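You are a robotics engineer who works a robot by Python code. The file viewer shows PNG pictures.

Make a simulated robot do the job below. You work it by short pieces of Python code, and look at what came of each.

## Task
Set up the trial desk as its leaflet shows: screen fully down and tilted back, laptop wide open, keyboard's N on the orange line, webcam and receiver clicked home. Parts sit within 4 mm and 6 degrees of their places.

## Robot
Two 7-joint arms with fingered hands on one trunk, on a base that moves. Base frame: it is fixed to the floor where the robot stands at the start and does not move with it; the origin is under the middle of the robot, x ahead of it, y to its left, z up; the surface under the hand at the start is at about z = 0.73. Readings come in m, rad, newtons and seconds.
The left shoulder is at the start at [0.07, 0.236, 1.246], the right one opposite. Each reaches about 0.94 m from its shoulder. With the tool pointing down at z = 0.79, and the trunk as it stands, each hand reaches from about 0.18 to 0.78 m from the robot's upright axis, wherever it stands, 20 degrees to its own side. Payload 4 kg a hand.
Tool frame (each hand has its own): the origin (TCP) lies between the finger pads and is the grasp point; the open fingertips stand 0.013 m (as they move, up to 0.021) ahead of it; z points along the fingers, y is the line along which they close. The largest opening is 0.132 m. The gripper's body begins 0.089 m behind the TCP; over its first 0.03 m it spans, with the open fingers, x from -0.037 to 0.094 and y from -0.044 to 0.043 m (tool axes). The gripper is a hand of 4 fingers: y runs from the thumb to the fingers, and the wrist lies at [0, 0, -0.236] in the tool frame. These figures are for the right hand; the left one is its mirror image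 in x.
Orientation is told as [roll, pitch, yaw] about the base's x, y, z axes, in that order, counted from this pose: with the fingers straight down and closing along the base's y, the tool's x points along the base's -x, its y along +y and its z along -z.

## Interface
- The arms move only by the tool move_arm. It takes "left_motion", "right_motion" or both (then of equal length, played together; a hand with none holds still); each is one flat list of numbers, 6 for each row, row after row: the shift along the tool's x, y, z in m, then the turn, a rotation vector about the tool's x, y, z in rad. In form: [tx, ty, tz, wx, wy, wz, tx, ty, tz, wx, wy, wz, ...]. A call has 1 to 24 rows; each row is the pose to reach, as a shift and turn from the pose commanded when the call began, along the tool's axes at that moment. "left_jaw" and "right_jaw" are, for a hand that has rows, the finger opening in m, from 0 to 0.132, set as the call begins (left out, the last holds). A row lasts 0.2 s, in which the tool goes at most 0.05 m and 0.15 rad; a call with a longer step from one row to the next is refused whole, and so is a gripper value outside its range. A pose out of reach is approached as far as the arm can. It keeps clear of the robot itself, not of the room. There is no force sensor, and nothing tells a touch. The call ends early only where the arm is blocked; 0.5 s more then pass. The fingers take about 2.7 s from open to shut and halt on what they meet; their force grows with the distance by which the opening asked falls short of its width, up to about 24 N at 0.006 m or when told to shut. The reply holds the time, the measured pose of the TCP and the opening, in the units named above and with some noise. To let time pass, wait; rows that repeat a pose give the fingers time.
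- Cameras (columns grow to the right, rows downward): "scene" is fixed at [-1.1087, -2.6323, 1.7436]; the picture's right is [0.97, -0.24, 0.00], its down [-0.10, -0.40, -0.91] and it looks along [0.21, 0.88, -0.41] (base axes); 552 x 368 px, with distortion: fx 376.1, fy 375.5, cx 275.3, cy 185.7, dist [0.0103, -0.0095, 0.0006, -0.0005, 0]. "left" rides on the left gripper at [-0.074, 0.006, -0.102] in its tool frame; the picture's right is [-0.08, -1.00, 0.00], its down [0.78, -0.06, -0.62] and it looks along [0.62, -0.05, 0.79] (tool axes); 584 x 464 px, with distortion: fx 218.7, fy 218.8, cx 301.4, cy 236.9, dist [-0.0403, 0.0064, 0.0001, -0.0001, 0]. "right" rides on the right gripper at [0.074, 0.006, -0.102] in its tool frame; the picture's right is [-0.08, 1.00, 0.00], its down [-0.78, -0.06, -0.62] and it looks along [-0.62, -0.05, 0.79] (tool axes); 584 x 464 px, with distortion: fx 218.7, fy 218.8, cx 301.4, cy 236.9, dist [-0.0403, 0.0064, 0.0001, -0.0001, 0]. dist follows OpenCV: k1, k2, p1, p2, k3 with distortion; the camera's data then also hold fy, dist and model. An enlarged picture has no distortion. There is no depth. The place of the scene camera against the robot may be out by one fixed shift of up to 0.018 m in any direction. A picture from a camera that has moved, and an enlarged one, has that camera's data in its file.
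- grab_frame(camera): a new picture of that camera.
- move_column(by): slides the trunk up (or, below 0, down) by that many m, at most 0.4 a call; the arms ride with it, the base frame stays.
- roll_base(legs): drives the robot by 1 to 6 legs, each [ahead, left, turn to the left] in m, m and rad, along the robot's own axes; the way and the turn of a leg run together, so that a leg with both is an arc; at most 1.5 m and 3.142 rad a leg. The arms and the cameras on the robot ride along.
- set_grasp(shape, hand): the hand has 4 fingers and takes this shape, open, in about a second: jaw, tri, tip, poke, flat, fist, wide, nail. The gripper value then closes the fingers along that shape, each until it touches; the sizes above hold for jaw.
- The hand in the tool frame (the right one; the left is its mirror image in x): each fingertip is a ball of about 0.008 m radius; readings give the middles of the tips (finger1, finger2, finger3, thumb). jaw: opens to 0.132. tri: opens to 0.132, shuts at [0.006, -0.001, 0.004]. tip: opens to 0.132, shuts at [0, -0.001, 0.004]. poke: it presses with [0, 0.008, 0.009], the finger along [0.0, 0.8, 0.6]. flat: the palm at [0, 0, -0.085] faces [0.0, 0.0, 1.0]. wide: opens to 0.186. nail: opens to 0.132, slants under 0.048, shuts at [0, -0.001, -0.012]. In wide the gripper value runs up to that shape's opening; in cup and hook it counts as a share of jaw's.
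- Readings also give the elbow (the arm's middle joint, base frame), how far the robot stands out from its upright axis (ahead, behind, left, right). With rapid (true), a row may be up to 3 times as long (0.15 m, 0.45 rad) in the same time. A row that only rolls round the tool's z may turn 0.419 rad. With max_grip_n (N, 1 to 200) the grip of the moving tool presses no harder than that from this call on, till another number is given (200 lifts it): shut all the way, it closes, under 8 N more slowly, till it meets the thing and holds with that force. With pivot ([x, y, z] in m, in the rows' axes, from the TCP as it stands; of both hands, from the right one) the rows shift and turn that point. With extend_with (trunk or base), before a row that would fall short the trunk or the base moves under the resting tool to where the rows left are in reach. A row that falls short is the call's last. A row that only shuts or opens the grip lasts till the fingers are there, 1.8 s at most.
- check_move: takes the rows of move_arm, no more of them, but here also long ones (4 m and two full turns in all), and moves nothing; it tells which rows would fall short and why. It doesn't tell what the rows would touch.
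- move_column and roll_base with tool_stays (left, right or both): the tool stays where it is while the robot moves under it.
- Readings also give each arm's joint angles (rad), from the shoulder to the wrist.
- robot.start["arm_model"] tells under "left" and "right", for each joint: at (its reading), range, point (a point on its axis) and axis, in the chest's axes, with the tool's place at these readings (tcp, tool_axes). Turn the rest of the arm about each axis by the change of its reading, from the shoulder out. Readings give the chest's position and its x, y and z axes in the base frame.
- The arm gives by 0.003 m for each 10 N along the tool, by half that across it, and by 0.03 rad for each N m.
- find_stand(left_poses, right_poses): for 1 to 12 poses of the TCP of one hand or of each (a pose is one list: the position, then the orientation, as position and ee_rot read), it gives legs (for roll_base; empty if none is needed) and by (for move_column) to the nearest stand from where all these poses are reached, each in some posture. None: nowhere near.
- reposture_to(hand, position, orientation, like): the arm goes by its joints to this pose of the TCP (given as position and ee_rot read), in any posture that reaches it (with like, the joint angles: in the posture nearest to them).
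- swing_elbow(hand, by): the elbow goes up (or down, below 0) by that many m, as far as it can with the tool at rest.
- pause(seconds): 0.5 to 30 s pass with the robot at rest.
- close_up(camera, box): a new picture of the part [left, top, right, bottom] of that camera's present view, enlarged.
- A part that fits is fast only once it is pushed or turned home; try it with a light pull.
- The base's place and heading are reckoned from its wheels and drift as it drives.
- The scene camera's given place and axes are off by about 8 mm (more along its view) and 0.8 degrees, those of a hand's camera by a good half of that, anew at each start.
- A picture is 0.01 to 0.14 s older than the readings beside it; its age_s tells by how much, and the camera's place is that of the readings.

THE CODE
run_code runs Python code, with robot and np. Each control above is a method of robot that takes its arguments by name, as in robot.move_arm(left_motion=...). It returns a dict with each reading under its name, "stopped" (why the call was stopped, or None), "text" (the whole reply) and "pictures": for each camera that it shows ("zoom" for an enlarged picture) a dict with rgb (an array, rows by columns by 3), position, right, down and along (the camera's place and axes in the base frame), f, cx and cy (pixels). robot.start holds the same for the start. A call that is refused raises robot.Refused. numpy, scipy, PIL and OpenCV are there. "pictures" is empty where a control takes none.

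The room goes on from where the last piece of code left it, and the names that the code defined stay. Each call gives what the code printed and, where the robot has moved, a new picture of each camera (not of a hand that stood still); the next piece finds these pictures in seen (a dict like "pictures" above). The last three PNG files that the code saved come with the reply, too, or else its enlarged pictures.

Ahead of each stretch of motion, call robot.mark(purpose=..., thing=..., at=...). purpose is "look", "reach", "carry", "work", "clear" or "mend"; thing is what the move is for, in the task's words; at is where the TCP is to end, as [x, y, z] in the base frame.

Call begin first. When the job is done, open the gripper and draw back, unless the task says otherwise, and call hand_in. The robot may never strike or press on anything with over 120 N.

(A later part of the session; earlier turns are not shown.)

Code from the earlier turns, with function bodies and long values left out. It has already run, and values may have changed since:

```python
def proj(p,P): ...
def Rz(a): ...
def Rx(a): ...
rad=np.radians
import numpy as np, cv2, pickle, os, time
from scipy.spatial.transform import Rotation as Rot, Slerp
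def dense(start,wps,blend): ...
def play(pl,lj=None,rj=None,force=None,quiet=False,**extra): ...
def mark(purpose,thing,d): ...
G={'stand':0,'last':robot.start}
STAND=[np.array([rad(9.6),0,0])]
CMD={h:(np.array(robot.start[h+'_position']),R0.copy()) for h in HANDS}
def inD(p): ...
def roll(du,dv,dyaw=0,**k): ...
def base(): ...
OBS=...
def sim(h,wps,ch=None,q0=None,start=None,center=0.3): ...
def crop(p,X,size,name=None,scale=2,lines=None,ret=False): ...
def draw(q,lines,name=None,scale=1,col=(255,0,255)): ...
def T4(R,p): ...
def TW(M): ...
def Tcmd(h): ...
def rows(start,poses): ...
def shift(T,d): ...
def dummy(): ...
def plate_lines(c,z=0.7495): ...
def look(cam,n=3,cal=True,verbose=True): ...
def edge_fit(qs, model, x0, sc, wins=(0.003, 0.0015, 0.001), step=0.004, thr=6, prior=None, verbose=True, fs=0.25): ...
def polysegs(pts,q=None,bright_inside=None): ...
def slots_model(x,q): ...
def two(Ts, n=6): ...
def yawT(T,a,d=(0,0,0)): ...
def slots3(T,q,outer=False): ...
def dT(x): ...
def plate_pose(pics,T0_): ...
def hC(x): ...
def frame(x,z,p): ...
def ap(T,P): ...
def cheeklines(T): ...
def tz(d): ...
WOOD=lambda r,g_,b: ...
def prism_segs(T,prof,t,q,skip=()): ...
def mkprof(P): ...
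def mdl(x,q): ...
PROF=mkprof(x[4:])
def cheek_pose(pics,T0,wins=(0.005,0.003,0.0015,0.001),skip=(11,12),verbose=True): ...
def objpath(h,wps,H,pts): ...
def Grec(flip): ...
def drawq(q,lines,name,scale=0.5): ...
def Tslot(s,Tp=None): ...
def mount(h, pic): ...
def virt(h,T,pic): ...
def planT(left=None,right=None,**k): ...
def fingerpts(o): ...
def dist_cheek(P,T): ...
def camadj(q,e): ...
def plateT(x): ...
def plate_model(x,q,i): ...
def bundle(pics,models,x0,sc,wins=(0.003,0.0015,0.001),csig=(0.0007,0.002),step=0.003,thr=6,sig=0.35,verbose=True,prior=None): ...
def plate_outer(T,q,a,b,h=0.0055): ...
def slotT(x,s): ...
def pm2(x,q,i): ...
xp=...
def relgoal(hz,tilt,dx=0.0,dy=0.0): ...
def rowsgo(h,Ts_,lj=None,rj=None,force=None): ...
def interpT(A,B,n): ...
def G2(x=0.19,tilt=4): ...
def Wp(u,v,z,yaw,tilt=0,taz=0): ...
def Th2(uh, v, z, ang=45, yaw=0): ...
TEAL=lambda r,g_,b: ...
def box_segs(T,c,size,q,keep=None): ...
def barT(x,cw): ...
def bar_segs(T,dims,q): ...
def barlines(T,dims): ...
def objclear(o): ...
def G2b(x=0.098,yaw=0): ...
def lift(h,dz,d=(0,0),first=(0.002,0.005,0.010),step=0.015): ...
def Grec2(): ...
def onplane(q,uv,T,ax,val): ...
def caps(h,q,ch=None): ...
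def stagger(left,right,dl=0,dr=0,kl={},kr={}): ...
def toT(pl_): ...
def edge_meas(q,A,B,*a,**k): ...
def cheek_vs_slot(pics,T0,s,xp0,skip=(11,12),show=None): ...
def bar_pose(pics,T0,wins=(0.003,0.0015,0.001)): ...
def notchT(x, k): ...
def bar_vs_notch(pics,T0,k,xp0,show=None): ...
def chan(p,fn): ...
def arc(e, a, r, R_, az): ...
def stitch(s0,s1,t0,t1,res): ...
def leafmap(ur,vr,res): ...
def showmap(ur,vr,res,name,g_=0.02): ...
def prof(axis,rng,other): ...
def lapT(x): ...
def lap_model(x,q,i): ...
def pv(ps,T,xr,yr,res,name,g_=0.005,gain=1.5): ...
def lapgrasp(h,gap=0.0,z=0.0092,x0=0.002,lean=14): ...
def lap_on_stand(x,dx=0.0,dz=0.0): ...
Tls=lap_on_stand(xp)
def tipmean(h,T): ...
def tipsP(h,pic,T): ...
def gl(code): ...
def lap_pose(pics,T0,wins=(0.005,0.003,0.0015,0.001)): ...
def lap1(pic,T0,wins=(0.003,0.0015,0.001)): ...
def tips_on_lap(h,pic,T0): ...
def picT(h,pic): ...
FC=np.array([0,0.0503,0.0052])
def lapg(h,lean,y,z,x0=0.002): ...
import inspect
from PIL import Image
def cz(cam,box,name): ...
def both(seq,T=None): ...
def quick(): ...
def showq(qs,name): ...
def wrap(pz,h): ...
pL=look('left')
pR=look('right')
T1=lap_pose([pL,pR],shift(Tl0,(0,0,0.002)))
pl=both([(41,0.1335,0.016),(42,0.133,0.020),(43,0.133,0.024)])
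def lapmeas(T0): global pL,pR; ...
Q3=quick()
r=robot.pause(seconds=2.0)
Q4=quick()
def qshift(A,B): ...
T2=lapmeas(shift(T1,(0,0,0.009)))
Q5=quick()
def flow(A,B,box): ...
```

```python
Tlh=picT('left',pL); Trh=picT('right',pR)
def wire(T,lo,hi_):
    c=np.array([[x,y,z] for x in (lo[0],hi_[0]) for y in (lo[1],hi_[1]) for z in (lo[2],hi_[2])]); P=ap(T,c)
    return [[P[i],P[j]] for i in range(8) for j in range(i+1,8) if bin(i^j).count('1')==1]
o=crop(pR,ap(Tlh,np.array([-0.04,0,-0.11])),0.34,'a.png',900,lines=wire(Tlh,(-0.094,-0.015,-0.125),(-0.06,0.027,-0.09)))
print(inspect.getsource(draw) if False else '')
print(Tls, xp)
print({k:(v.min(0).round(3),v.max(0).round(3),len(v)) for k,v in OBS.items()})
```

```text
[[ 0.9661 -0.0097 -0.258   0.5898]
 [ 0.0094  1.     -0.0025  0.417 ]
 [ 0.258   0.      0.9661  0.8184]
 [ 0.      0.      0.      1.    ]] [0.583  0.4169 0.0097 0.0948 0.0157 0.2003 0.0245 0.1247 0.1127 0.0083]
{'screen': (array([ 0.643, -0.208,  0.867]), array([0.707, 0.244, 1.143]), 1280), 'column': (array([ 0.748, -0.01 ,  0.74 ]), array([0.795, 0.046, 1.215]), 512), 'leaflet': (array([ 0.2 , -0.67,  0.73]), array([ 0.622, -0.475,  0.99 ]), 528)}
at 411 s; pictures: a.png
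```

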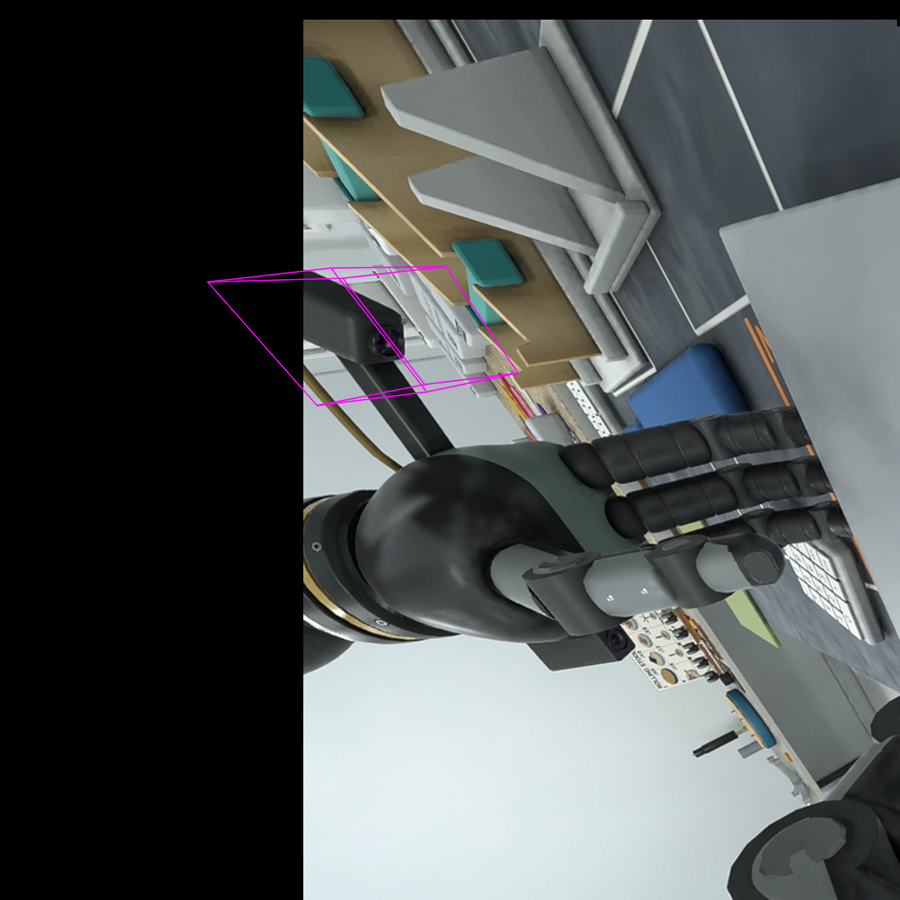

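```python
HL=np.linalg.inv(T2)@Tcmd('left'); HR=np.linalg.inv(T2)@Tcmd('right')
def smooth(A,B,n):
    sl=Slerp([0,1],Rot.from_matrix([A[:3,:3],B[:3,:3]])); ts=np.arange(1,n+1)/n; ts=ts*ts*(3-2*ts)
    return [T4(sl(t).as_matrix(),A[:3,3]*(1-t)+B[:3,3]*t) for t in ts]
def carry(Ts,HLs=None,HRs=None):
    return {'left':[TW(T@(HL if HLs is None else HLs[i])) for i,T in enumerate(Ts)],'right':[TW(T@(HR if HRs is None else HRs[i])) for i,T in enumerate(Ts)]}
Tc=T4(Rz(rad(0.3)),np.array([0.336,-0.212,0.782]))
pl=carry(smooth(T2,Tc,7))
for h in pl: sim(h,pl[h])
mark('carry','laptop',ap(Tls@HL,np.zeros(3)))
r=play(pl)
T3=lapmeas(Tc); print(base())
```

```text
worst 0.0000 minmargin 0.36 [ 0.78  1.03 -1.7   1.86 -0.42  0.06 -2.62] elbow [0.21 0.28 1.24] j5 [0.33 0.1  1.06]
  clearance {'desk': (0.11, 'hand')}
  worst 0.0000 minmargin 0.43 [ 0.8   0.94 -1.7   1.87 -0.43 -0.02 -2.57] elbow [ 0.23 -0.73  1.22] j5 [ 0.34 -0.53  1.06]
  clearance {'leaflet': (0.041, 'fore'), 'desk': (0.11, 'hand')}
left t=412.5 desk=[ 0.3377 -0.1016  0.8259] err_mm=[-2.8 11.1 -5.9] err_mrad=[33.  8.  5.] grip=0.0851 j=[ 1.07  0.99 -2.1   1.88 -0.23  0.06 -2.52] elbow=[0.25 0.28 1.27]
right t=412.5 desk=[ 0.3402 -0.3235  0.8264] err_mm=[  3.1 -10.5  -6.2] err_mrad=[-37.  -8.  -6.] grip=0.0850 j=[ 1.12  0.88 -2.16  1.88 -0.2  -0.01 -2.44] elbow=[ 0.28 -0.72  1.26]
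 x [0.00055, 0.00215, -0.00103, -0.00756, -0.00837, 0.00439]
 sd [0.0003, 0.00095, 0.00032, 0.00143, 0.00131, 0.0008]
 cams [[0.1, -0.0, 0.1, -0.2, -0.1, -0.2], [-0.1, 0.0, -0.1, -0.0, 0.1, 0.5]] n 364 med 0.05
  laptop [ 0.3365 -0.2098  0.781 ] [-0.43 -0.48  0.55]
left laptop [ 0.3365 -0.2125  0.7805] [-0.21 -0.47  0.62] fingers [0.0013 0.1448 0.0088] thumb [0.0016 0.0684 0.0781]
right laptop [ 0.3368 -0.2121  0.7815] [-0.27 -0.5   0.54] fingers [ 0.0021 -0.1469  0.0096] thumb [ 0.0045 -0.0704  0.077 ]
(array([-0.0013, -0.2291]), np.float64(0.10390516963629344))
at 412 s; pictures: scene, right, left, z.png
```

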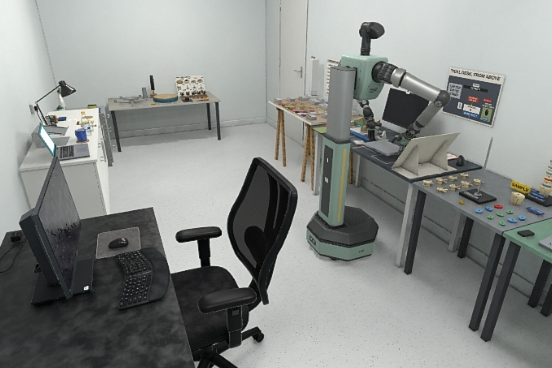

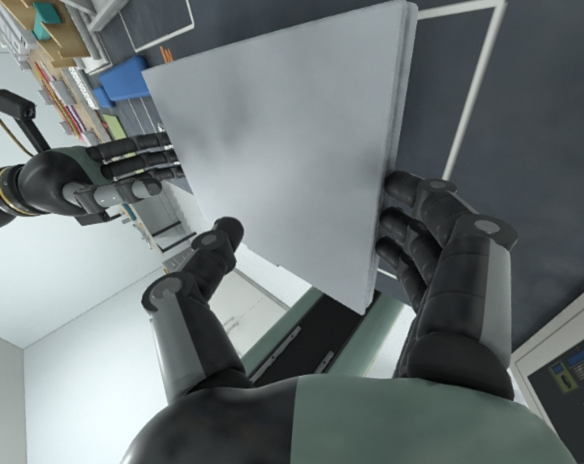

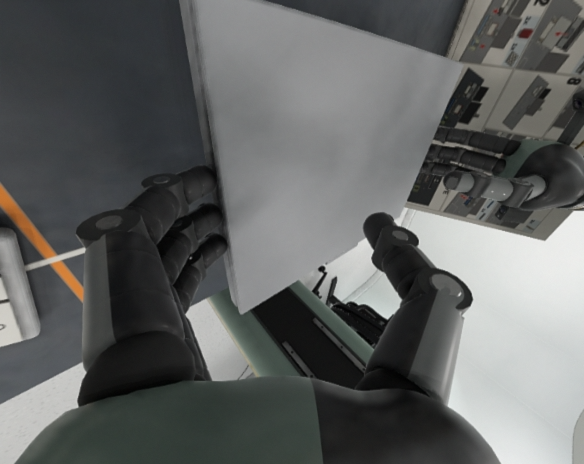

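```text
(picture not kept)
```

```python
r=roll(0.02,0.62)
print(r['stopped'],r['t'])
T4_=lapmeas(Tcmd('left')@np.linalg.inv(HL)); print(base())
```

```text
left t=416.1 desk=[0.3602 0.5342 0.8261] err_mm=[0. 0. 0.] err_mrad=[0. 0. 0.] grip=0.0843 j=[ 1.07  0.99 -2.1   1.88 -0.23  0.06 -2.52] elbow=[0.26 0.91 1.27]
right t=416.1 desk=[0.3642 0.3132 0.8269] err_mm=[0. 0. 0.] err_mrad=[0. 0. 0.] grip=0.0841 j=[ 1.12  0.88 -2.16  1.88 -0.2  -0.01 -2.44] elbow=[ 0.3  -0.08  1.26]
base [0.0194 0.4026 0.    ] 0.44767984671478767
None 416.1
 x [-0.00104, -0.01235, -0.00079, 0.00847, 0.00313, 1e-05]
 sd [0.00031, 0.00096, 0.00041, 0.00455, 0.00202, 0.00112]
 cams [[-0.0, -0.0, -0.0, -0.0, 0.0, 0.1], [0.0, 0.0, 0.0, 0.1, -0.0, -0.2]] n 227 med 0.04
  laptop [0.3587 0.4249 0.7714] [2.65 0.09 1.05]
left laptop [0.3585 0.4249 0.7727] [2.65 0.09 1.04] fingers [0.0005 0.1346 0.0112] thumb [-0.      0.0613  0.0828]
right laptop [0.3586 0.425  0.7713] [2.65 0.08 1.05] fingers [-0.0008 -0.155   0.0275] thumb [ 0.0012 -0.0753  0.0908]
(array([0.0159, 0.3951]), np.float64(0.027484103302781476))
at 416 s; pictures: scene, right, left, z.png
```

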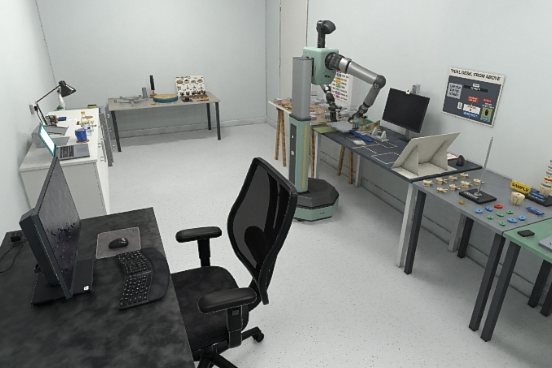

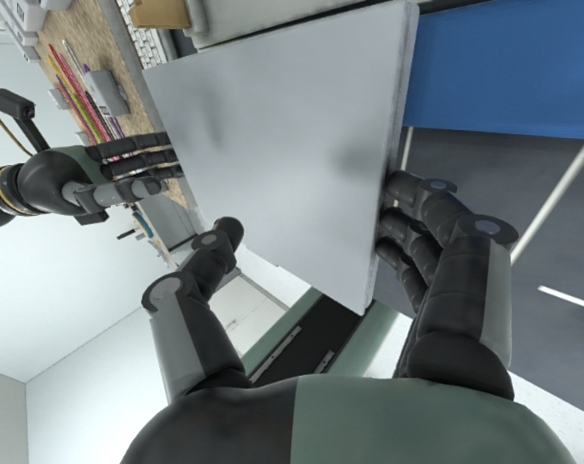

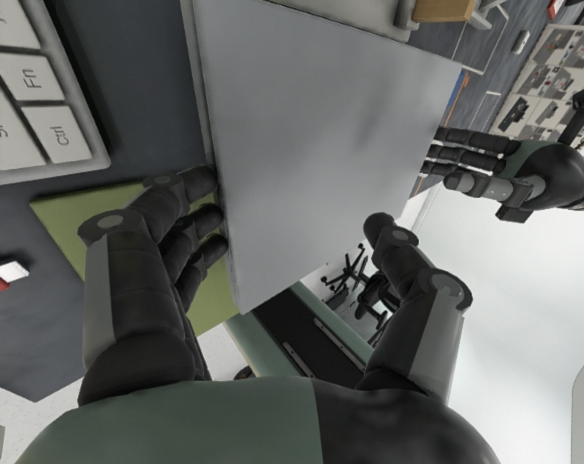

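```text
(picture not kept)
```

```python
print(r['text'])
c=robot.check_move(left_motion=[0,0,0,0,0,0]); print(c)
c=robot.check_move(left_motion=[0,0,0.6,0,0,0]); print(c)
```

```text
t: 416.1
left_position: [0.233, 0.6035, 0.8261]
left_ee_rot: [-0.717, 0.001, 0.247]
left_grip_width: 0.0843
left_shape: jaw
left_fingertips: [[-0.0231, 0.0492, 0.005], [0.0004, 0.0505, 0.0048], [0.0236, 0.0502, 0.0049], [0.0003, -0.0525, 0.0039]]
left_joint angles: [1.073, 0.988, -2.105, 1.878, -0.227, 0.056, -2.515]
left_elbow: [0.0538, 0.9528, 1.2722]
right_position: [0.2865, 0.389, 0.8269]
right_ee_rot: [-0.709, -0.004, -2.904]
right_grip_width: 0.0841
right_shape: jaw
right_fingertips: [[0.023, 0.0498, 0.0047], [-0.0002, 0.0499, 0.0042], [-0.0229, 0.05, 0.0051], [0.0006, -0.0519, 0.0037]]
right_joint angles: [1.124, 0.881, -2.162, 1.883, -0.201, -0.009, -2.436]
right_elbow: [0.3171, -0.0094, 1.2649]
trunk travel left (down, up): [-0.866, 0.074]
robot x, y, heading: [-0.0696, 0.3988, 0.234]
stands out: [0.443, 0.288, 0.59, 0.571]
chest position: [-0.063, 0.3987, 1.387]
chest axes: [[0.9726, 0.2324, -0.0031], [-0.2324, 0.9726, 0.0013], [0.0033, -0.0005, 1.0]]
{'stopped': None, 'text': 'every row is in reach\nleft fingertips at the last pose, as now bent (base frame): [[0.249, 0.632, 0.793], [0.227, 0.626, 0.793], [0.205, 0.621, 0.793], [0.245, 0.555, 0.863]]', 'every row is in reach': '', 'left fingertips at the last pose, as now bent (base frame)': [[0.249, 0.632, 0.793], [0.227, 0.626, 0.793], [0.205, 0.621, 0.793], [0.245, 0.555, 0.863]], 'pictures': {}}
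{'stopped': None, 'text': "left hand would fall short: row 1 (row 1: the arm would meet the robot's body; short by 0.266 m and 0.0 rad; the last pose is in reach with the trunk moved by -0.8 m; with extend_with the robot looks for a place from which the rows are in reach)\nleft fingertips at the last pose, as now bent (base frame): [[0.347, 0.233, 0.355], [0.325, 0.227, 0.355], [0.302, 0.222, 0.356], [0.343, 0.156, 0.426]]", 'left hand would fall short': "row 1 (row 1: the arm would meet the robot's body; short by 0.266 m and 0.0 rad; the last pose is in reach with the trunk moved by -0.8 m; with extend_with the robot looks for a place from which the rows are in reach)", 'left fingertips at the last pose, as now bent (base frame)': [[0.347, 0.233, 0.355], [0.325, 0.227, 0.355], [0.302, 0.222, 0.356], [0.343, 0.156, 0.426]], 'pictures': {}}
at 416 s; pictures: scene
```

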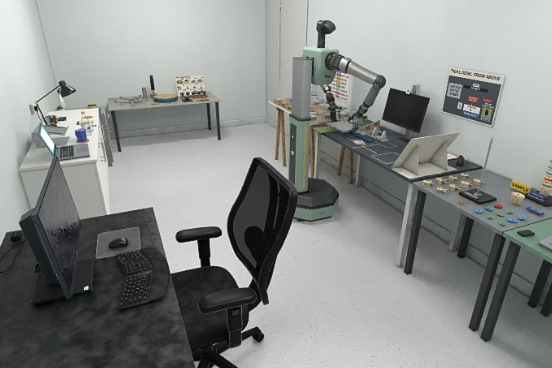

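```python
def truecmd(h):
    key=h+' fingertips at the last pose, as now bent (base frame)'; cols=[]; cs=[]
    for k in range(3):
        d=np.zeros(6); d[k]=1.0
        a=np.array(robot.check_move(**{h+'_motion':list(map(float,d))})[key]); b=np.array(robot.check_move(**{h+'_motion':list(map(float,-d))})[key])
        cols.append((a-b).mean(0)/2); cs.append((a+b).mean(0)/2)
    U,_,Vt=np.linalg.svd(np.array(cols).T); R_=U@Vt
    return np.mean(cs,0)-R_@np.array(G['last'][h+'_fingertips']).mean(0),R_
for h in ('left','right'):
    CMD[h]=truecmd(h)
    To=Tcmd(h)@np.linalg.inv(HL if h=='left' else HR); print(h,np.round(To[:3,3],4),np.round(np.degrees(Rot.from_matrix(To[:3,:3]).as_euler('xyz')),2))
T4_=lap_pose([pL,pR],Tcmd('left')@np.linalg.inv(HL))
for h,p in (('left',pL),('right',pR)): tips_on_lap(h,p,T4_); print(sorted(set(o[0] for o in p['obs'])),len(p['obs']),p.get('e'))
print(STAND[-1],STAND[-2])
print(PROF)
```

```text
left [0.3559 0.416  0.7808] [ 0.06 -0.04  0.37]
right [0.3561 0.4156 0.781 ] [-0.03 -0.05  0.44]
 x [0.00117, -0.0026, 0.0007, -0.00406, -0.00161, 0.00277]
 sd [0.0003, 0.00087, 0.00032, 0.00134, 0.00129, 0.00082]
 cams [[0.1, 0.2, 0.1, 0.2, -0.1, 0.8], [-0.1, -0.2, -0.1, -0.3, 0.1, -0.5]] n 375 med 0.1
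  laptop [0.3571 0.4134 0.7815] [-0.18 -0.14  0.53]
left laptop [0.3568 0.4123 0.7813] [-0.14 -0.05  0.46] fingers [0.0009 0.1465 0.0091] thumb [0.0014 0.0698 0.0772]
['holdu0', 'holdu1', 'holdv1', 'orange', 'padu1'] 23 [ 0.0012 -0.0006  0.0006 -0.     -0.0004 -0.0003]
right laptop [0.3571 0.4158 0.7813] [-0.33 -0.09  0.55] fingers [ 0.0023 -0.1471  0.0095] thumb [ 0.0038 -0.0708  0.0769]
['numv0', 'numv1'] 5 [ 0.0002 -0.0002 -0.0007  0.      0.0004 -0.0003]
[0.2335 0.0064 0.0108] [0.2262 0.0018 0.0021]
[[0.     0.    ]
 [0.1991 0.    ]
 [0.1991 0.1042]
 [0.164  0.0948]
 [0.164  0.065 ]
 [0.1449 0.065 ]
 [0.1449 0.0897]
 [0.0713 0.0701]
 [0.0713 0.04  ]
 [0.052  0.04  ]
 [0.052  0.0649]
 [0.014  0.0548]
 [0.0115 0.064 ]
 [0.     0.064 ]]
at 416 s; pictures: scene
```

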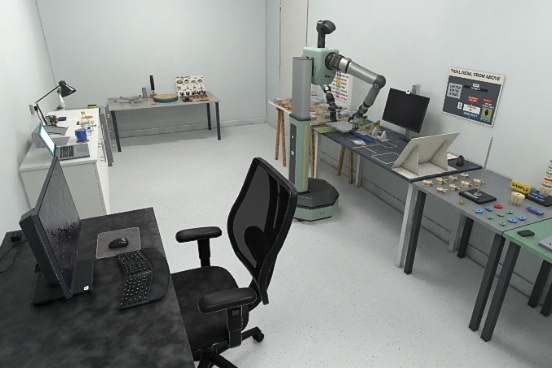

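```python
cl=cheeklines(slotT(xp,1))+cheeklines(slotT(xp,-1))
draw(inD(pL),cl,'a.png'); draw(inD(pR),cl,'b.png')
a=np.array(Image.open('a.png'))[:500,700:1764]; b=np.array(Image.open('b.png'))[:500,0:1064]
Image.fromarray(np.vstack([a,b])).save('a.png'); import os; os.remove('b.png')
# hand model: camera box
def camptsH(h):
    s=1 if h=='right' else -1
    return np.array([(s*x,y,z) for (x,z) in ((0.082,-0.095),(0.094,-0.11),(0.103,-0.122),(0.087,-0.135)) for y in (-0.007,0.006,0.019)])
def screen_d(P):
    # distance to the screen slab (front face through two measured points, 0.025 thick)
    a=np.array([0.643,0.867]); b=np.array([0.689,1.142]); t=(b-a)/np.linalg.norm(b-a); n=np.array([t[1],-t[0]])
    s=(P[:,[0,2]]-a)@t; d=(P[:,[0,2]]-a)@n
    ds=np.maximum(0,np.maximum(-s,s-np.linalg.norm(b-a))); dd=np.maximum(0,np.maximum(-d,d-0.025)); dv=np.maximum(0,np.maximum(P[:,1]-0.246,-0.21-P[:,1]))
    return np.sqrt(ds**2+dd**2+dv**2).min()
Tl_cmd0=np.linalg.inv(HR)  # not used
def Hlean(h,lean,y=None,dz=0.0):
    H0=HL if h=='left' else HR
    y=0.133+(43-lean)*0.0015/20 if y is None else y
    return H0@np.linalg.inv(lapg(h,43,0.133,0.024))@lapg(h,lean,y,0.024+dz)
Hm=np.linalg.inv(T4_)@picT('right',pR)
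for lean in (43,36,30,25,20):
    Hx=Hm@np.linalg.inv(lapg('right',43,0.133,0.024))@lapg('right',lean,0.133,0.024)
    print(lean,[round(screen_d(ap(shift(lap_on_stand(xp,dx,dz),(0,dv,0))@Hx,camptsH('right'))),4) for dx,dz,dv in ((0,0,0),(0.003,0,0),(0.004,0.012,0),(0.004,0.012,0.015),(0,0.03,0.015),(0.004,0.012,0.03))])
```

```text
43 [np.float64(0.0), np.float64(0.0), np.float64(0.0), np.float64(0.0), np.float64(0.0105), np.float64(0.0)]
36 [np.float64(0.0007), np.float64(0.0), np.float64(0.0021), np.float64(0.0021), np.float64(0.0132), np.float64(0.0119)]
30 [np.float64(0.0024), np.float64(0.0), np.float64(0.0037), np.float64(0.0105), np.float64(0.0178), np.float64(0.0251)]
25 [np.float64(0.0069), np.float64(0.0061), np.float64(0.0077), np.float64(0.0216), np.float64(0.0263), np.float64(0.0364)]
20 [np.float64(0.0178), np.float64(0.0175), np.float64(0.0182), np.float64(0.0328), np.float64(0.0362), np.float64(0.0477)]
at 416 s; pictures: a.png
```

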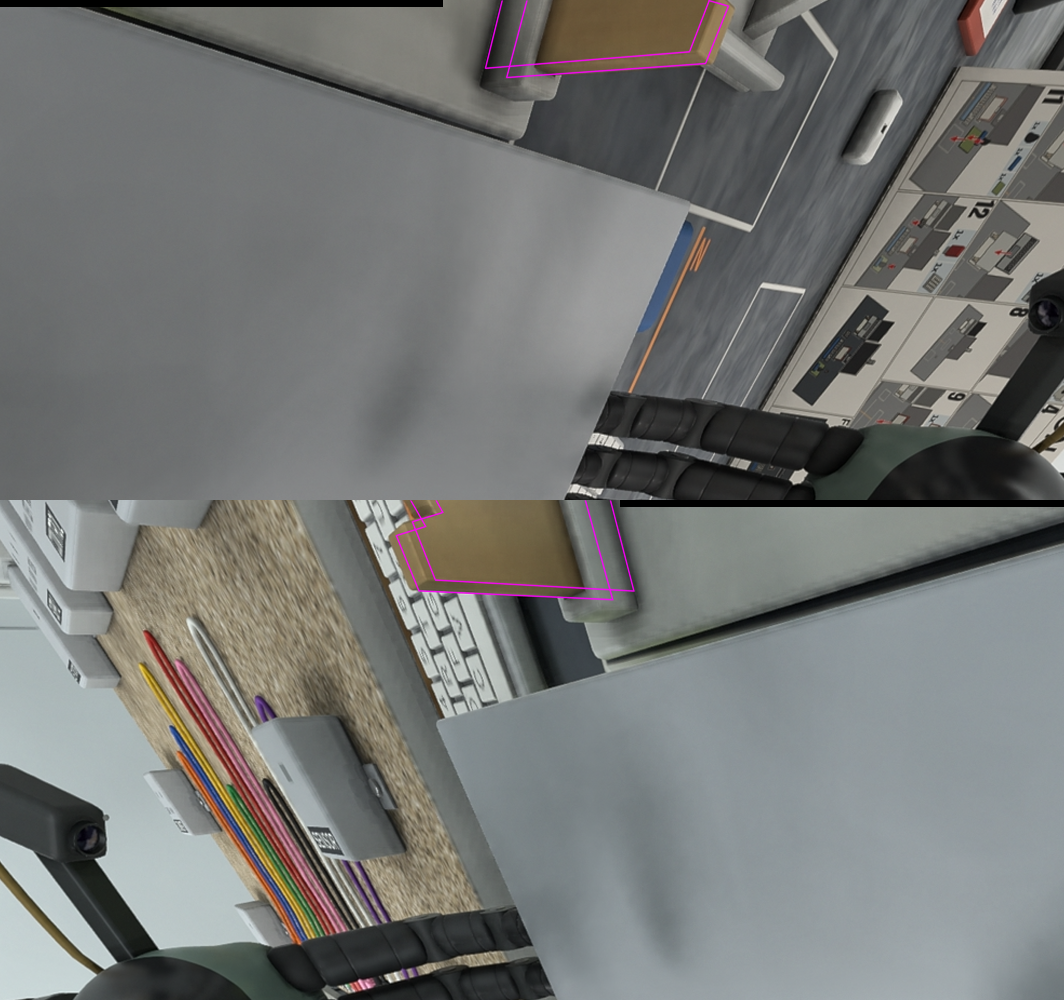

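```python
Tcm=Tcmd('left')@np.linalg.inv(HL); Tcr=Tcmd('right')@np.linalg.inv(HR)
Tcm=interpT(Tcm,Tcr,2)[0]
Thov=shift(lap_on_stand(xp,0.004,0.018),(0,0.034,0))
Tm1=shift(lap_on_stand(xp,-0.195,0.036),(0,0.008,0))
A=[(T[:3,3],T[:3,:3]) for T in (Tm1,Thov)]
P_,RR=dense((Tcm[:3,3],Tcm[:3,:3]),A,0.03)
Ts=[T4(RR[i],P_[i]) for i in range(len(P_))]
# resample by path length with an ease at both ends
d=np.r_[0,np.cumsum([np.linalg.norm(P_[i+1]-P_[i])+0.2*Rot.from_matrix(RR[i+1]@RR[i].T).magnitude() for i in range(len(P_)-1)])]
n=16; t=np.arange(1,n+1)/n; t=t*t*(3-2*t); Ts=[Ts[int(np.argmin(abs(d-x*d[-1])))] for x in t]
for T in Ts:
    f=ap(T,np.array([[-0.098,0,0],[0.098,0,0]])); loc=ap(np.linalg.inv(Tls),f)
    print(np.round(T[:3,3],3),'front z %.3f'%f[0,2],'over slope',np.round(loc[:,2],3),'x',np.round(loc[:,0],3),'cam',round(screen_d(ap(T@Hm,camptsH('right'))),3))
pl=carry(Ts)
for h in pl: sim(h,pl[h])
print(robot.check_move(**{h+'_motion':rows(h,pl[h]) if False else [0]*6 for h in pl})['text'][:30]); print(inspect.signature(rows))
```

```text
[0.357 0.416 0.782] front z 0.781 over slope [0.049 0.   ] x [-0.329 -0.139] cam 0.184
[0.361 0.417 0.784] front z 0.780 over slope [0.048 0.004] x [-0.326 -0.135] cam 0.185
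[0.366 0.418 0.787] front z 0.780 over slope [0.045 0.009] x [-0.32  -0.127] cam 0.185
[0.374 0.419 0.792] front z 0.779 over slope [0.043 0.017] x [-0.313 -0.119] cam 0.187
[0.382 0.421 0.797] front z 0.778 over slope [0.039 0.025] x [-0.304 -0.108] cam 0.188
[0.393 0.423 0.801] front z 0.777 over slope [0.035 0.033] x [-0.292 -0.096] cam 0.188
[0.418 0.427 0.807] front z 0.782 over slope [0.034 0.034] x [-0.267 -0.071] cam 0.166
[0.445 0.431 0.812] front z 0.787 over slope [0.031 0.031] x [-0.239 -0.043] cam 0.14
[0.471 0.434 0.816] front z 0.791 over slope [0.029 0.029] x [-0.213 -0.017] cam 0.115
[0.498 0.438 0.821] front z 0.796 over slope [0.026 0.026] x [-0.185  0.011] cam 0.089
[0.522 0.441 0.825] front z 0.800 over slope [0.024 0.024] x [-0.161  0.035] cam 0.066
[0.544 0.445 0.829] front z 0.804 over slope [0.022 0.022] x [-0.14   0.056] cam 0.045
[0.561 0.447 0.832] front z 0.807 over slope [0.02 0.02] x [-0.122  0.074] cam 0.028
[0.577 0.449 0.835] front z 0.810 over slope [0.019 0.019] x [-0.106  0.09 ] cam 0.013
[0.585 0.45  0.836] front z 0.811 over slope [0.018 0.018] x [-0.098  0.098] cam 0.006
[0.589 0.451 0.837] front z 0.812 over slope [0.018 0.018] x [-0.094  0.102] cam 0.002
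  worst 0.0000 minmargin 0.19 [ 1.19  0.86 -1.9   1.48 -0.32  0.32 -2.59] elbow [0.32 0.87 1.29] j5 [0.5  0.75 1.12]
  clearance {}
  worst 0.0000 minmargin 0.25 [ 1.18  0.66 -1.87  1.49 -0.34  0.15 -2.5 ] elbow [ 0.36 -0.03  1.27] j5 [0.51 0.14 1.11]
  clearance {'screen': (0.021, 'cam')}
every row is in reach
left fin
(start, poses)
at 416 s; pictures: scene
```

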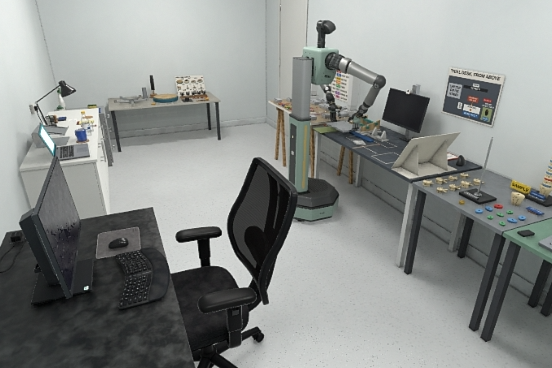

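```python
def camclear(dx,dz,dv,lean):
    Hx=Hm@np.linalg.inv(lapg('right',43,0.133,0.024))@lapg('right',lean,0.133,0.024)
    return round(screen_d(ap(shift(lap_on_stand(xp,dx,dz),(0,dv,0))@Hx,camptsH('right'))),4)
for a in [(-0.016,0.016,0.018,43),(-0.011,0.015,0.018,38),(-0.004,0.013,0.018,32),(0.002,0.011,0.015,28),(0.002,0.006,0.008,25),(0.0015,0.002,0.002,22),(0.001,0,0,21)]: print(a,camclear(*a))
Thov=shift(lap_on_stand(xp,-0.018,0.017),(0,0.018,0))
A=[(T[:3,3],T[:3,:3]) for T in (Tm1,Thov)]
P_,RR=dense((Tcm[:3,3],Tcm[:3,:3]),A,0.03)
Ts=[T4(RR[i],P_[i]) for i in range(len(P_))]
d=np.r_[0,np.cumsum([np.linalg.norm(P_[i+1]-P_[i])+0.2*Rot.from_matrix(RR[i+1]@RR[i].T).magnitude() for i in range(len(P_)-1)])]
n=15; t=np.arange(1,n+1)/n; t=t*t*(3-2*t); Ts=[Ts[int(np.argmin(abs(d-x*d[-1])))] for x in t]
pl=carry(Ts)
c=robot.check_move(**{h+'_motion':rows(CMD[h],pl[h]) for h in pl}); print(c['text'][:200])
```

```text
(-0.016, 0.016, 0.018, 43) 0.0193
(-0.011, 0.015, 0.018, 38) 0.0163
(-0.004, 0.013, 0.018, 32) 0.0138
(0.002, 0.011, 0.015, 28) 0.0153
(0.002, 0.006, 0.008, 25) 0.0146
(0.0015, 0.002, 0.002, 22) 0.0152
(0.001, 0, 0, 21) 0.0154
every row is in reach
left fingertips at the last pose, as now bent (base frame): [[0.447, 0.698, 0.848], [0.425, 0.693, 0.842], [0.404, 0.687, 0.837], [0.426, 0.617, 0.911]]
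right fingertips at the l
at 416 s; pictures: scene
```

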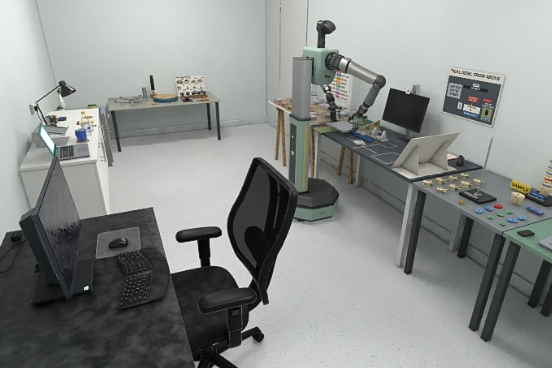

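```python
ex=np.linspace(0,0.0015,n)
HLs=[shift(HL,(0,-e,0)) for e in ex]; HRs=[shift(HR,(0,e,0)) for e in ex]
pl=carry(Ts,HLs,HRs); HL,HR=HLs[-1],HRs[-1]
r=play(pl); print(r['stopped'])
T5=lapmeas(Thov); print(np.round(np.linalg.inv(Tls)@T5,4)); print([(sorted(set(o[0] for o in p['obs'])),len(p['obs'])) for p in (pL,pR)],STAND[-1])
draw(inD(pL),cl,'a.png'); draw(inD(pR),cl,'b.png')
```

```text
left t=419.9 desk=[0.5572 0.5451 0.8742] err_mm=[-2.5 12.8 -4.8] err_mrad=[28. 14. 13.] grip=0.0852 j=[ 1.23  0.87 -2.    1.58 -0.26  0.23 -2.55] elbow=[0.31 0.88 1.29]
right t=419.9 desk=[0.5607 0.3226 0.8738] err_mm=[  4.8 -12.1  -6.1] err_mrad=[-39.   4. -16.] grip=0.0857 j=[ 1.26  0.72 -2.03  1.58 -0.25  0.12 -2.45] elbow=[ 0.35 -0.05  1.29]
None
 x [-0.00117, -0.00123, -0.00084, 0.00328, -0.00122, 0.00159]
 sd [0.0003, 0.00066, 0.00031, 0.00106, 0.00125, 0.00077]
 cams [[0.0, 0.0, -0.1, 0.5, 0.2, -0.1], [-0.0, -0.0, 0.1, -0.2, -0.2, 0.1]] n 398 med 0.04
  laptop [0.5671 0.4335 0.8291] [  0.16 -15.02   0.65]
left laptop [0.5671 0.4338 0.8294] [  0.11 -15.07   0.67] fingers [0.0011 0.145  0.0099] thumb [0.0027 0.0695 0.0788]
right laptop [0.5671 0.4335 0.829 ] [  0.21 -14.95   0.64] fingers [ 0.0025 -0.1458  0.0103] thumb [ 0.0048 -0.0688  0.0774]
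[[ 1.     -0.0016 -0.0012 -0.019 ]
 [ 0.0016  1.     -0.0033  0.0168]
 [ 0.0012  0.0033  1.      0.0161]
 [ 0.      0.      0.      1.    ]]
[(['holdu0', 'kb', 'numu0', 'numv1', 'orange', 'standv1'], 19), (['numu0', 'numv1', 'standu1', 'standv0'], 12)] [0.2339 0.0065 0.0108]
at 420 s; pictures: scene, right, left, z.png, a.png, b.png
```

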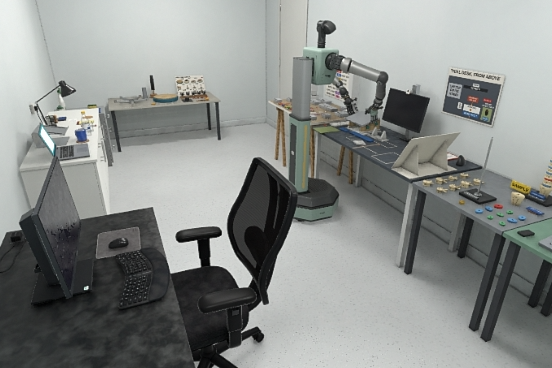

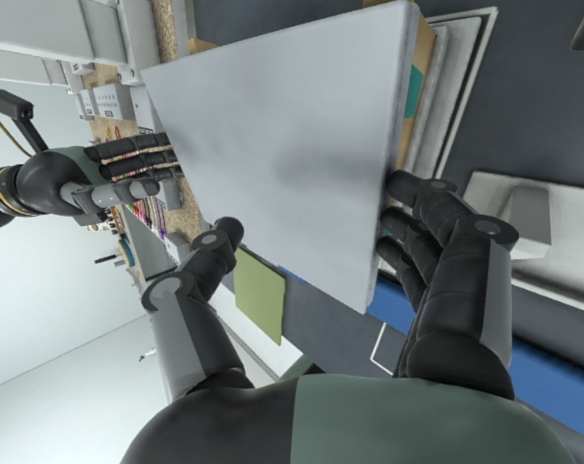

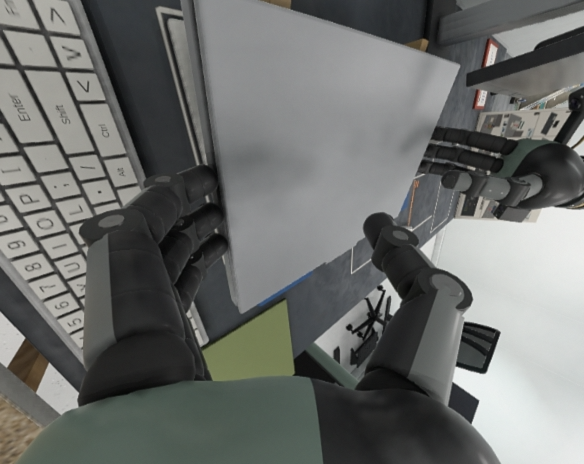

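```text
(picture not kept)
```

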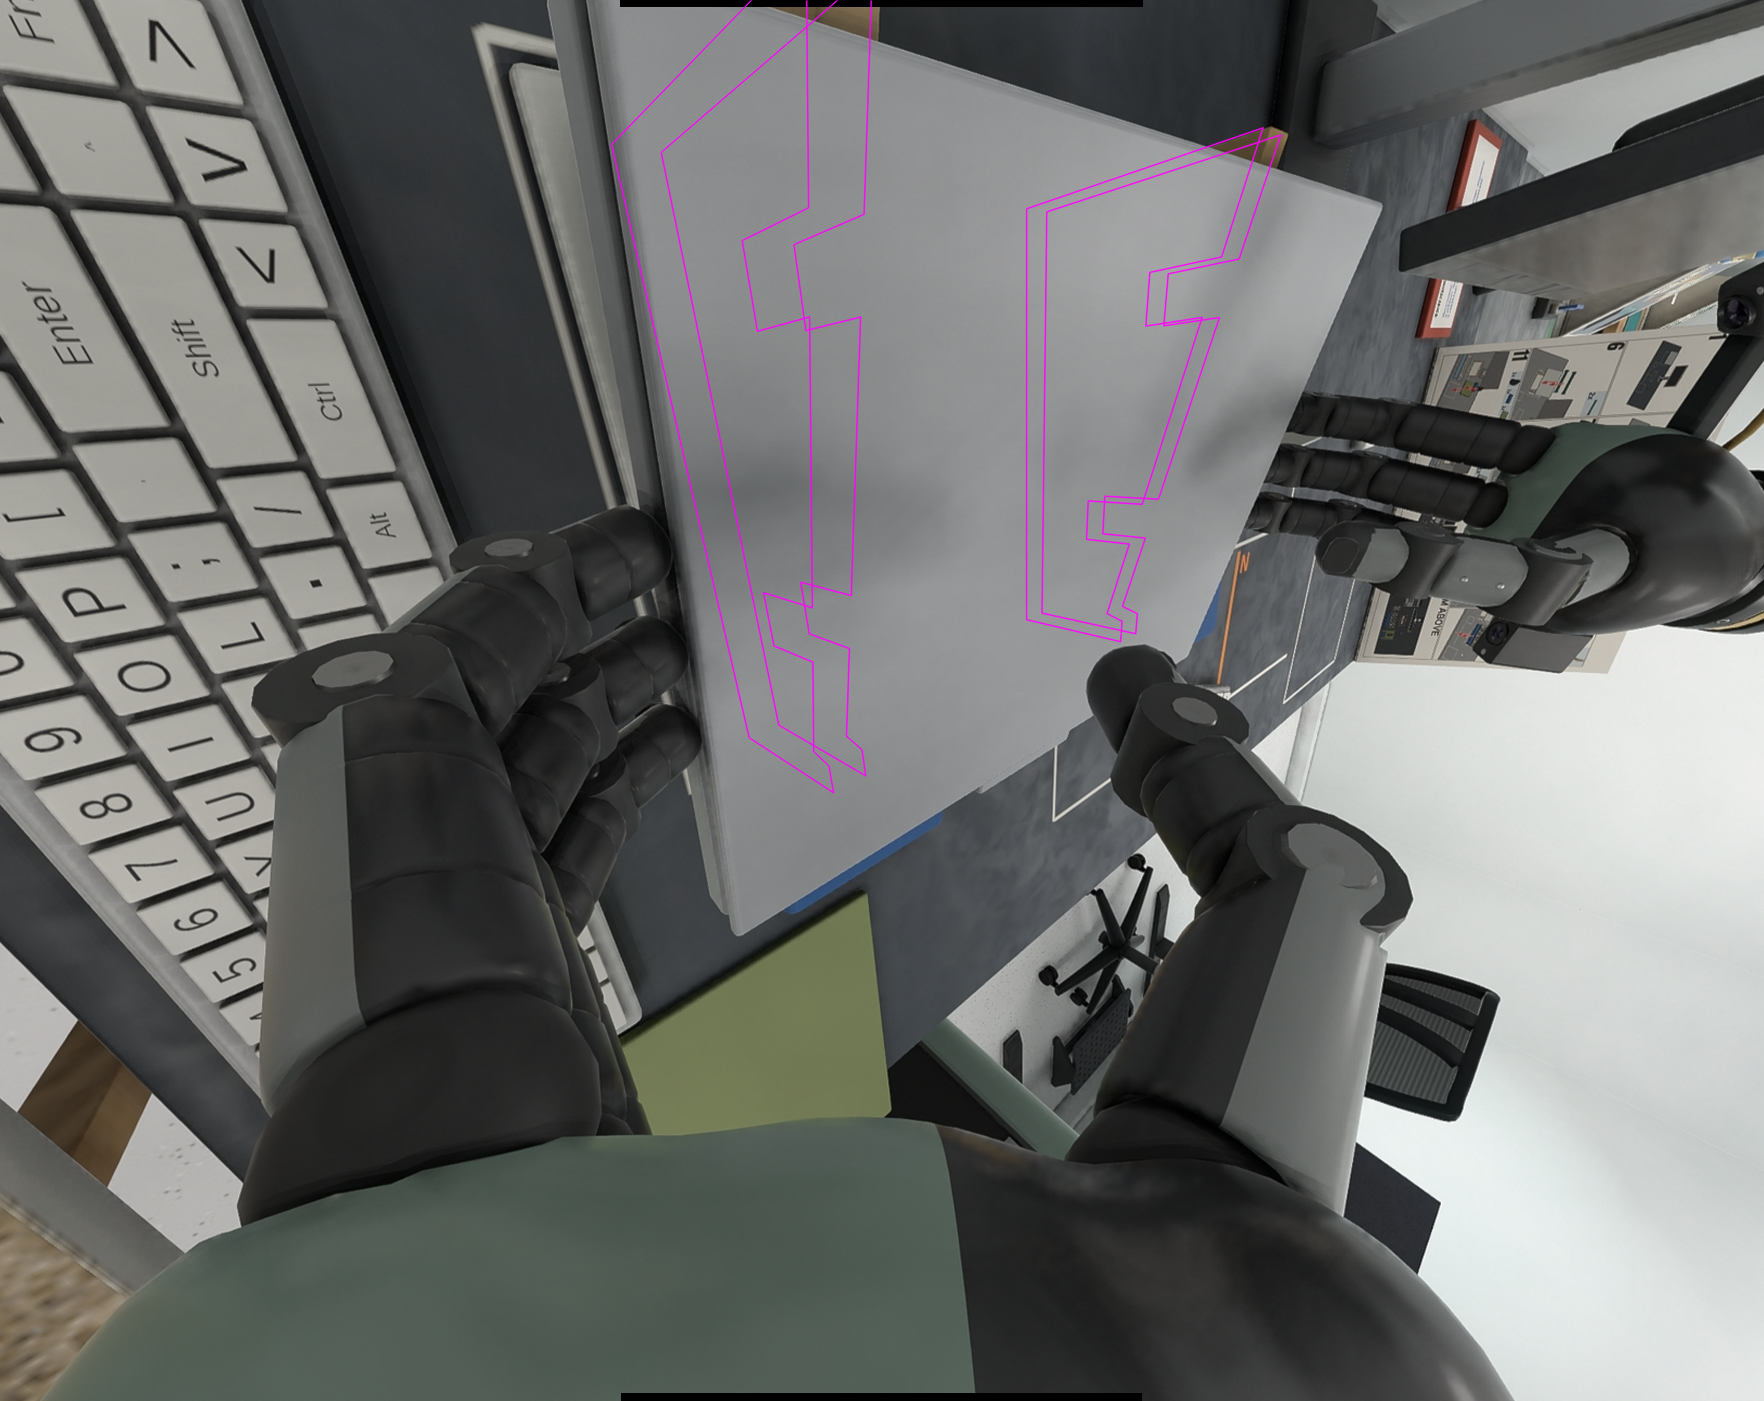

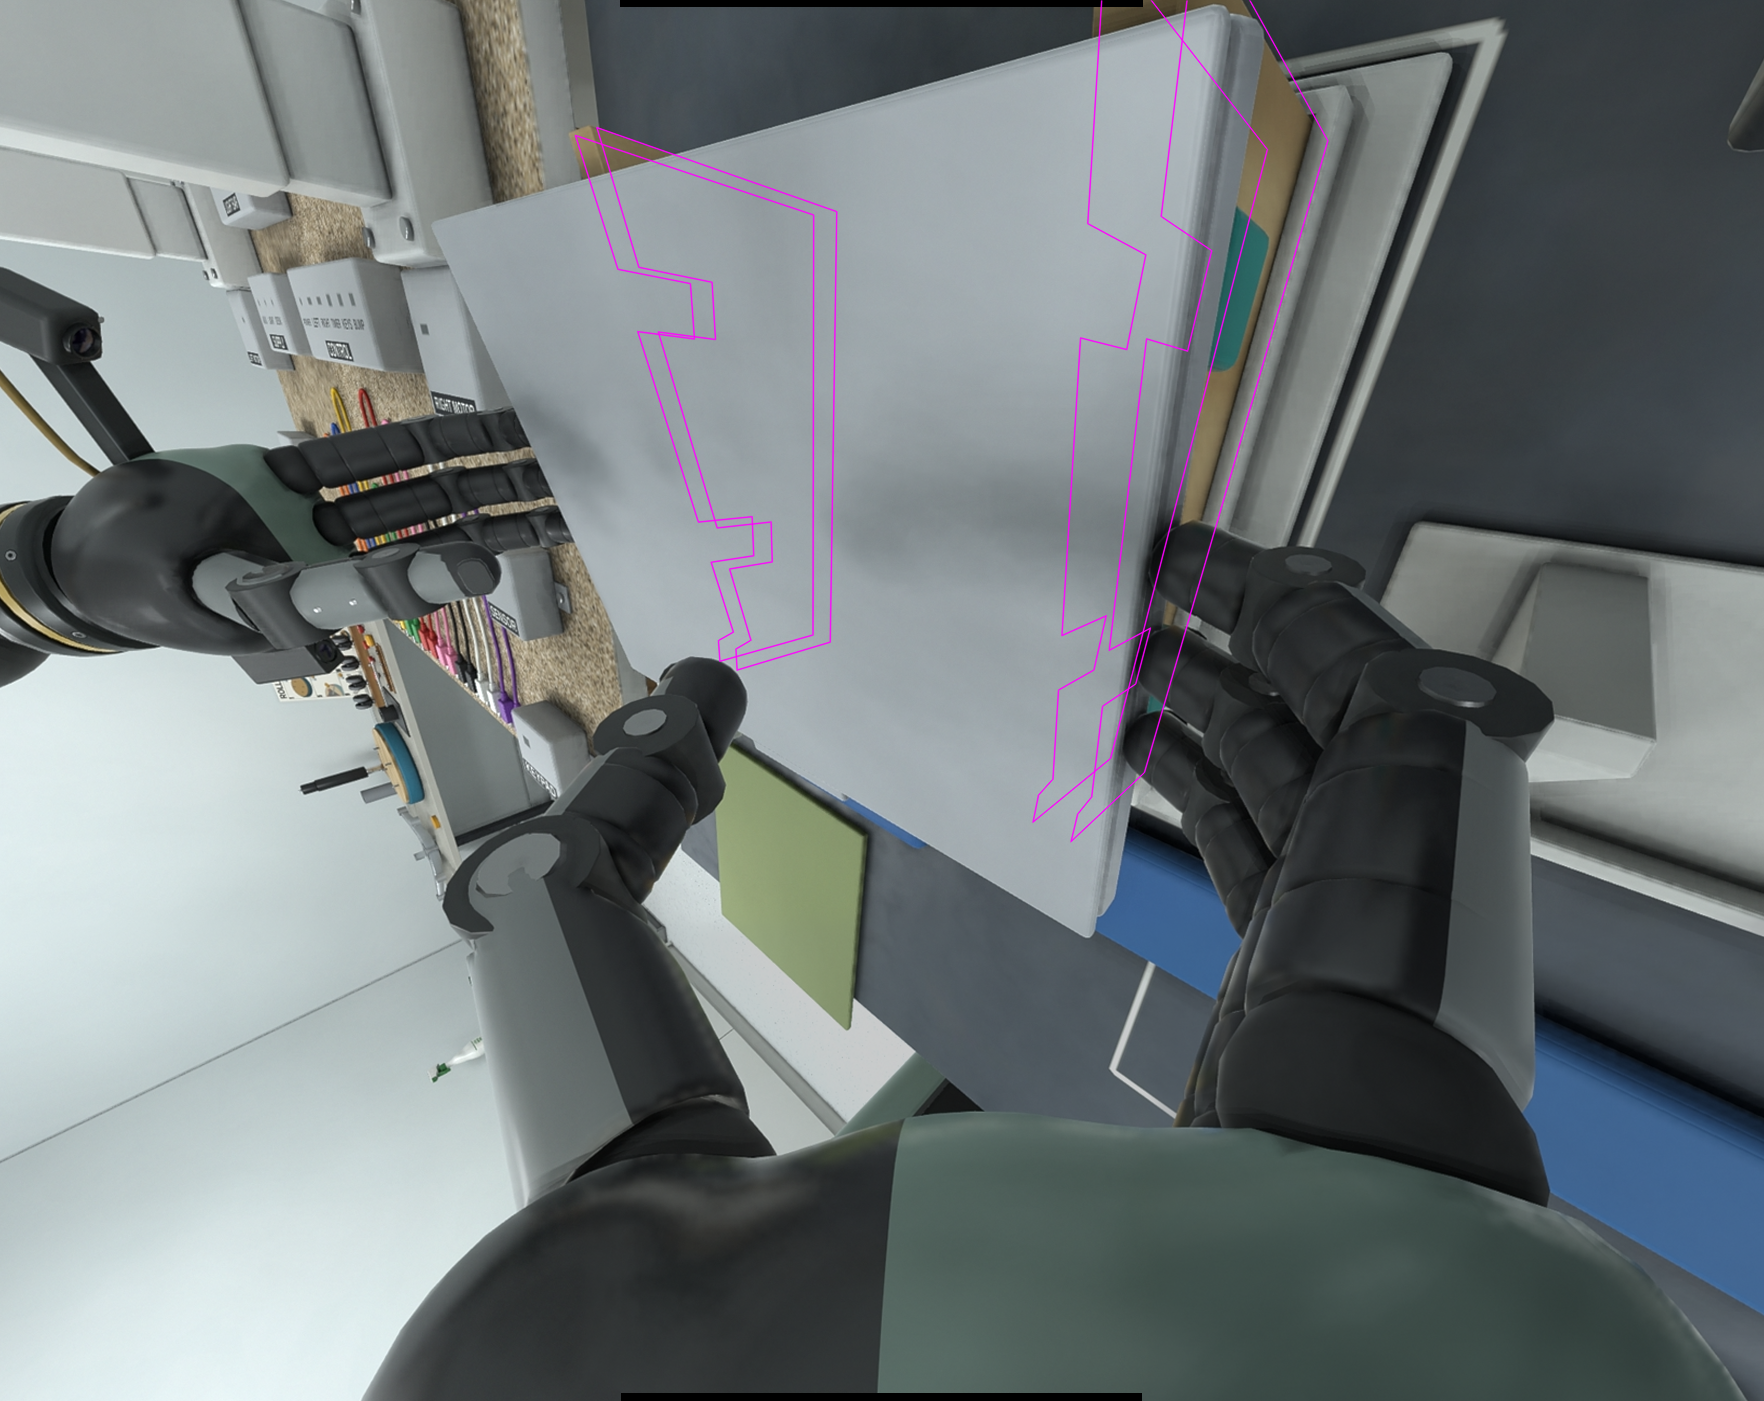

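```python
HL=np.linalg.inv(T5)@Tcmd('left'); HR=np.linalg.inv(T5)@Tcmd('right'); Hm=np.linalg.inv(T5)@picT('right',pR)
tipR=ap(Hm,pR['_tips'][:3].mean(0)); print(tipR)
def HRl(lean):
    a=rad(43-lean); Rr=T4(Rx(-a),np.zeros(3)); M=shift(np.eye(4),tipR)@Rr@shift(np.eye(4),-tipR)
    e=0.006*(np.cos(rad(lean))**2/np.cos(rad(43))**2-1)
    # turn about the commanded fingertip, so the stored squeeze keeps its direction
    c=ap(HR,FC); M=shift(np.eye(4),c)@Rr@shift(np.eye(4),-c)
    return shift(M@HR,(0,e,0))
print(np.round(HR[:3,2],3),np.round(HRl(25)[:3,2],3),np.round(ap(HRl(25),FC),4),np.round(ap(HR,FC),4))
steps=[(-0.0165,0.0158,0.0168,41),(-0.010,0.0148,0.0165,37.5),(-0.003,0.0138,0.015,33.5),(0.0022,0.0125,0.012,30.5),(0.0025,0.008,0.006,27.5),(0.002,0.0045,0.001,25),(0.002,0.004,0.0,24.5)]
print([camclear(*s) for s in steps])
Ts=[lap_on_stand(xp,s[0],s[1])@shift(np.eye(4),(0,s[2],0)) for s in steps]
pl=carry(Ts,[HL]*len(Ts),[HRl(s[3]) for s in steps])
c=robot.check_move(**{h+'_motion':rows(CMD[h],pl[h]) for h in pl}); print(c['text'][:30])
for h in pl: sim(h,pl[h])
```

```text
[ 0.0024 -0.1458  0.0101]
[-0.003  0.676 -0.737] [-0.003  0.416 -0.909] [ 0.004  -0.1282  0.0139] [ 0.004  -0.1314  0.0139]
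[np.float64(0.0192), np.float64(0.0141), np.float64(0.0087), np.float64(0.0066), np.float64(0.0064), np.float64(0.0068), np.float64(0.0069)]
every row is in reach
left fin
  worst 0.0000 minmargin 0.40 [ 1.17  0.79 -1.9   1.46 -0.29  0.28 -2.56] elbow [0.33 0.86 1.27] j5 [0.51 0.72 1.1 ]
  clearance {}
  worst 0.0000 minmargin 0.48 [ 1.2   0.58 -1.82  1.52 -0.61 -0.18 -2.41] elbow [ 0.37 -0.01  1.27] j5 [0.52 0.19 1.14]
  clearance {'screen': (0.027, 'cam')}
at 420 s; pictures: scene
```

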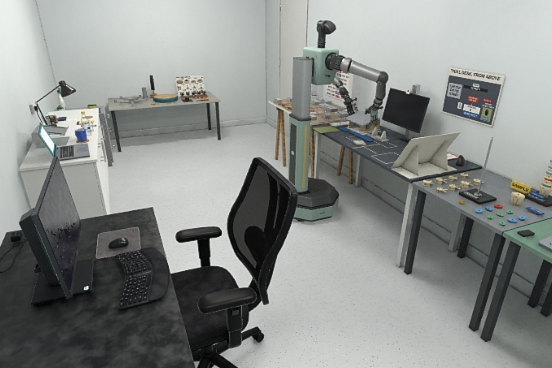

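```python
Trh=picT('right',pR); cp=ap(Trh,camptsH('right'))
ln=[np.array([(0.643,0.246,0.867),(0.689,0.246,1.142)]),np.array([(0.643,0.246,0.867),(0.643,-0.21,0.867)])]+[cp[i*3:i*3+3] for i in range(4)]+[cp[[0,3,6,9]],cp[[2,5,8,11]]]
im=robot.grab_frame(camera='left')['pictures']['left']
q=inD(pL); raw=dict(im)
big=cv2.resize(im['rgb'],None,fx=6,fy=6,interpolation=cv2.INTER_CUBIC); big=(255*(big/255.)**0.6).astype(np.uint8)
def prd(P):
    d=P-q['position']; x=d@q['right']/(d@q['along']); y=d@q['down']/(d@q['along']); r2=x*x+y*y; k=1-0.0403*r2+0.0064*r2*r2
    return (np.c_[218.7*x*k+301.4,218.8*y*k+236.9]+0.5)*6-0.5
for l in ln:
    L=np.vstack([np.linspace(l[i],l[i+1],20) for i in range(len(l)-1)]); cv2.polylines(big,[prd(L).astype(np.int32)],False,(255,0,255),1)
Image.fromarray(big[0:1300,2500:3504]).save('a.png')
print(np.round(cp,3))
```

```text
[[0.621 0.266 0.969]
 [0.623 0.256 0.96 ]
 [0.625 0.246 0.952]
 [0.63  0.256 0.983]
 [0.632 0.246 0.974]
 [0.634 0.237 0.966]
 [0.636 0.249 0.994]
 [0.638 0.239 0.985]
 [0.641 0.229 0.977]
 [0.619 0.24  0.999]
 [0.621 0.23  0.991]
 [0.623 0.22  0.983]]
at 420 s; pictures: a.png
```

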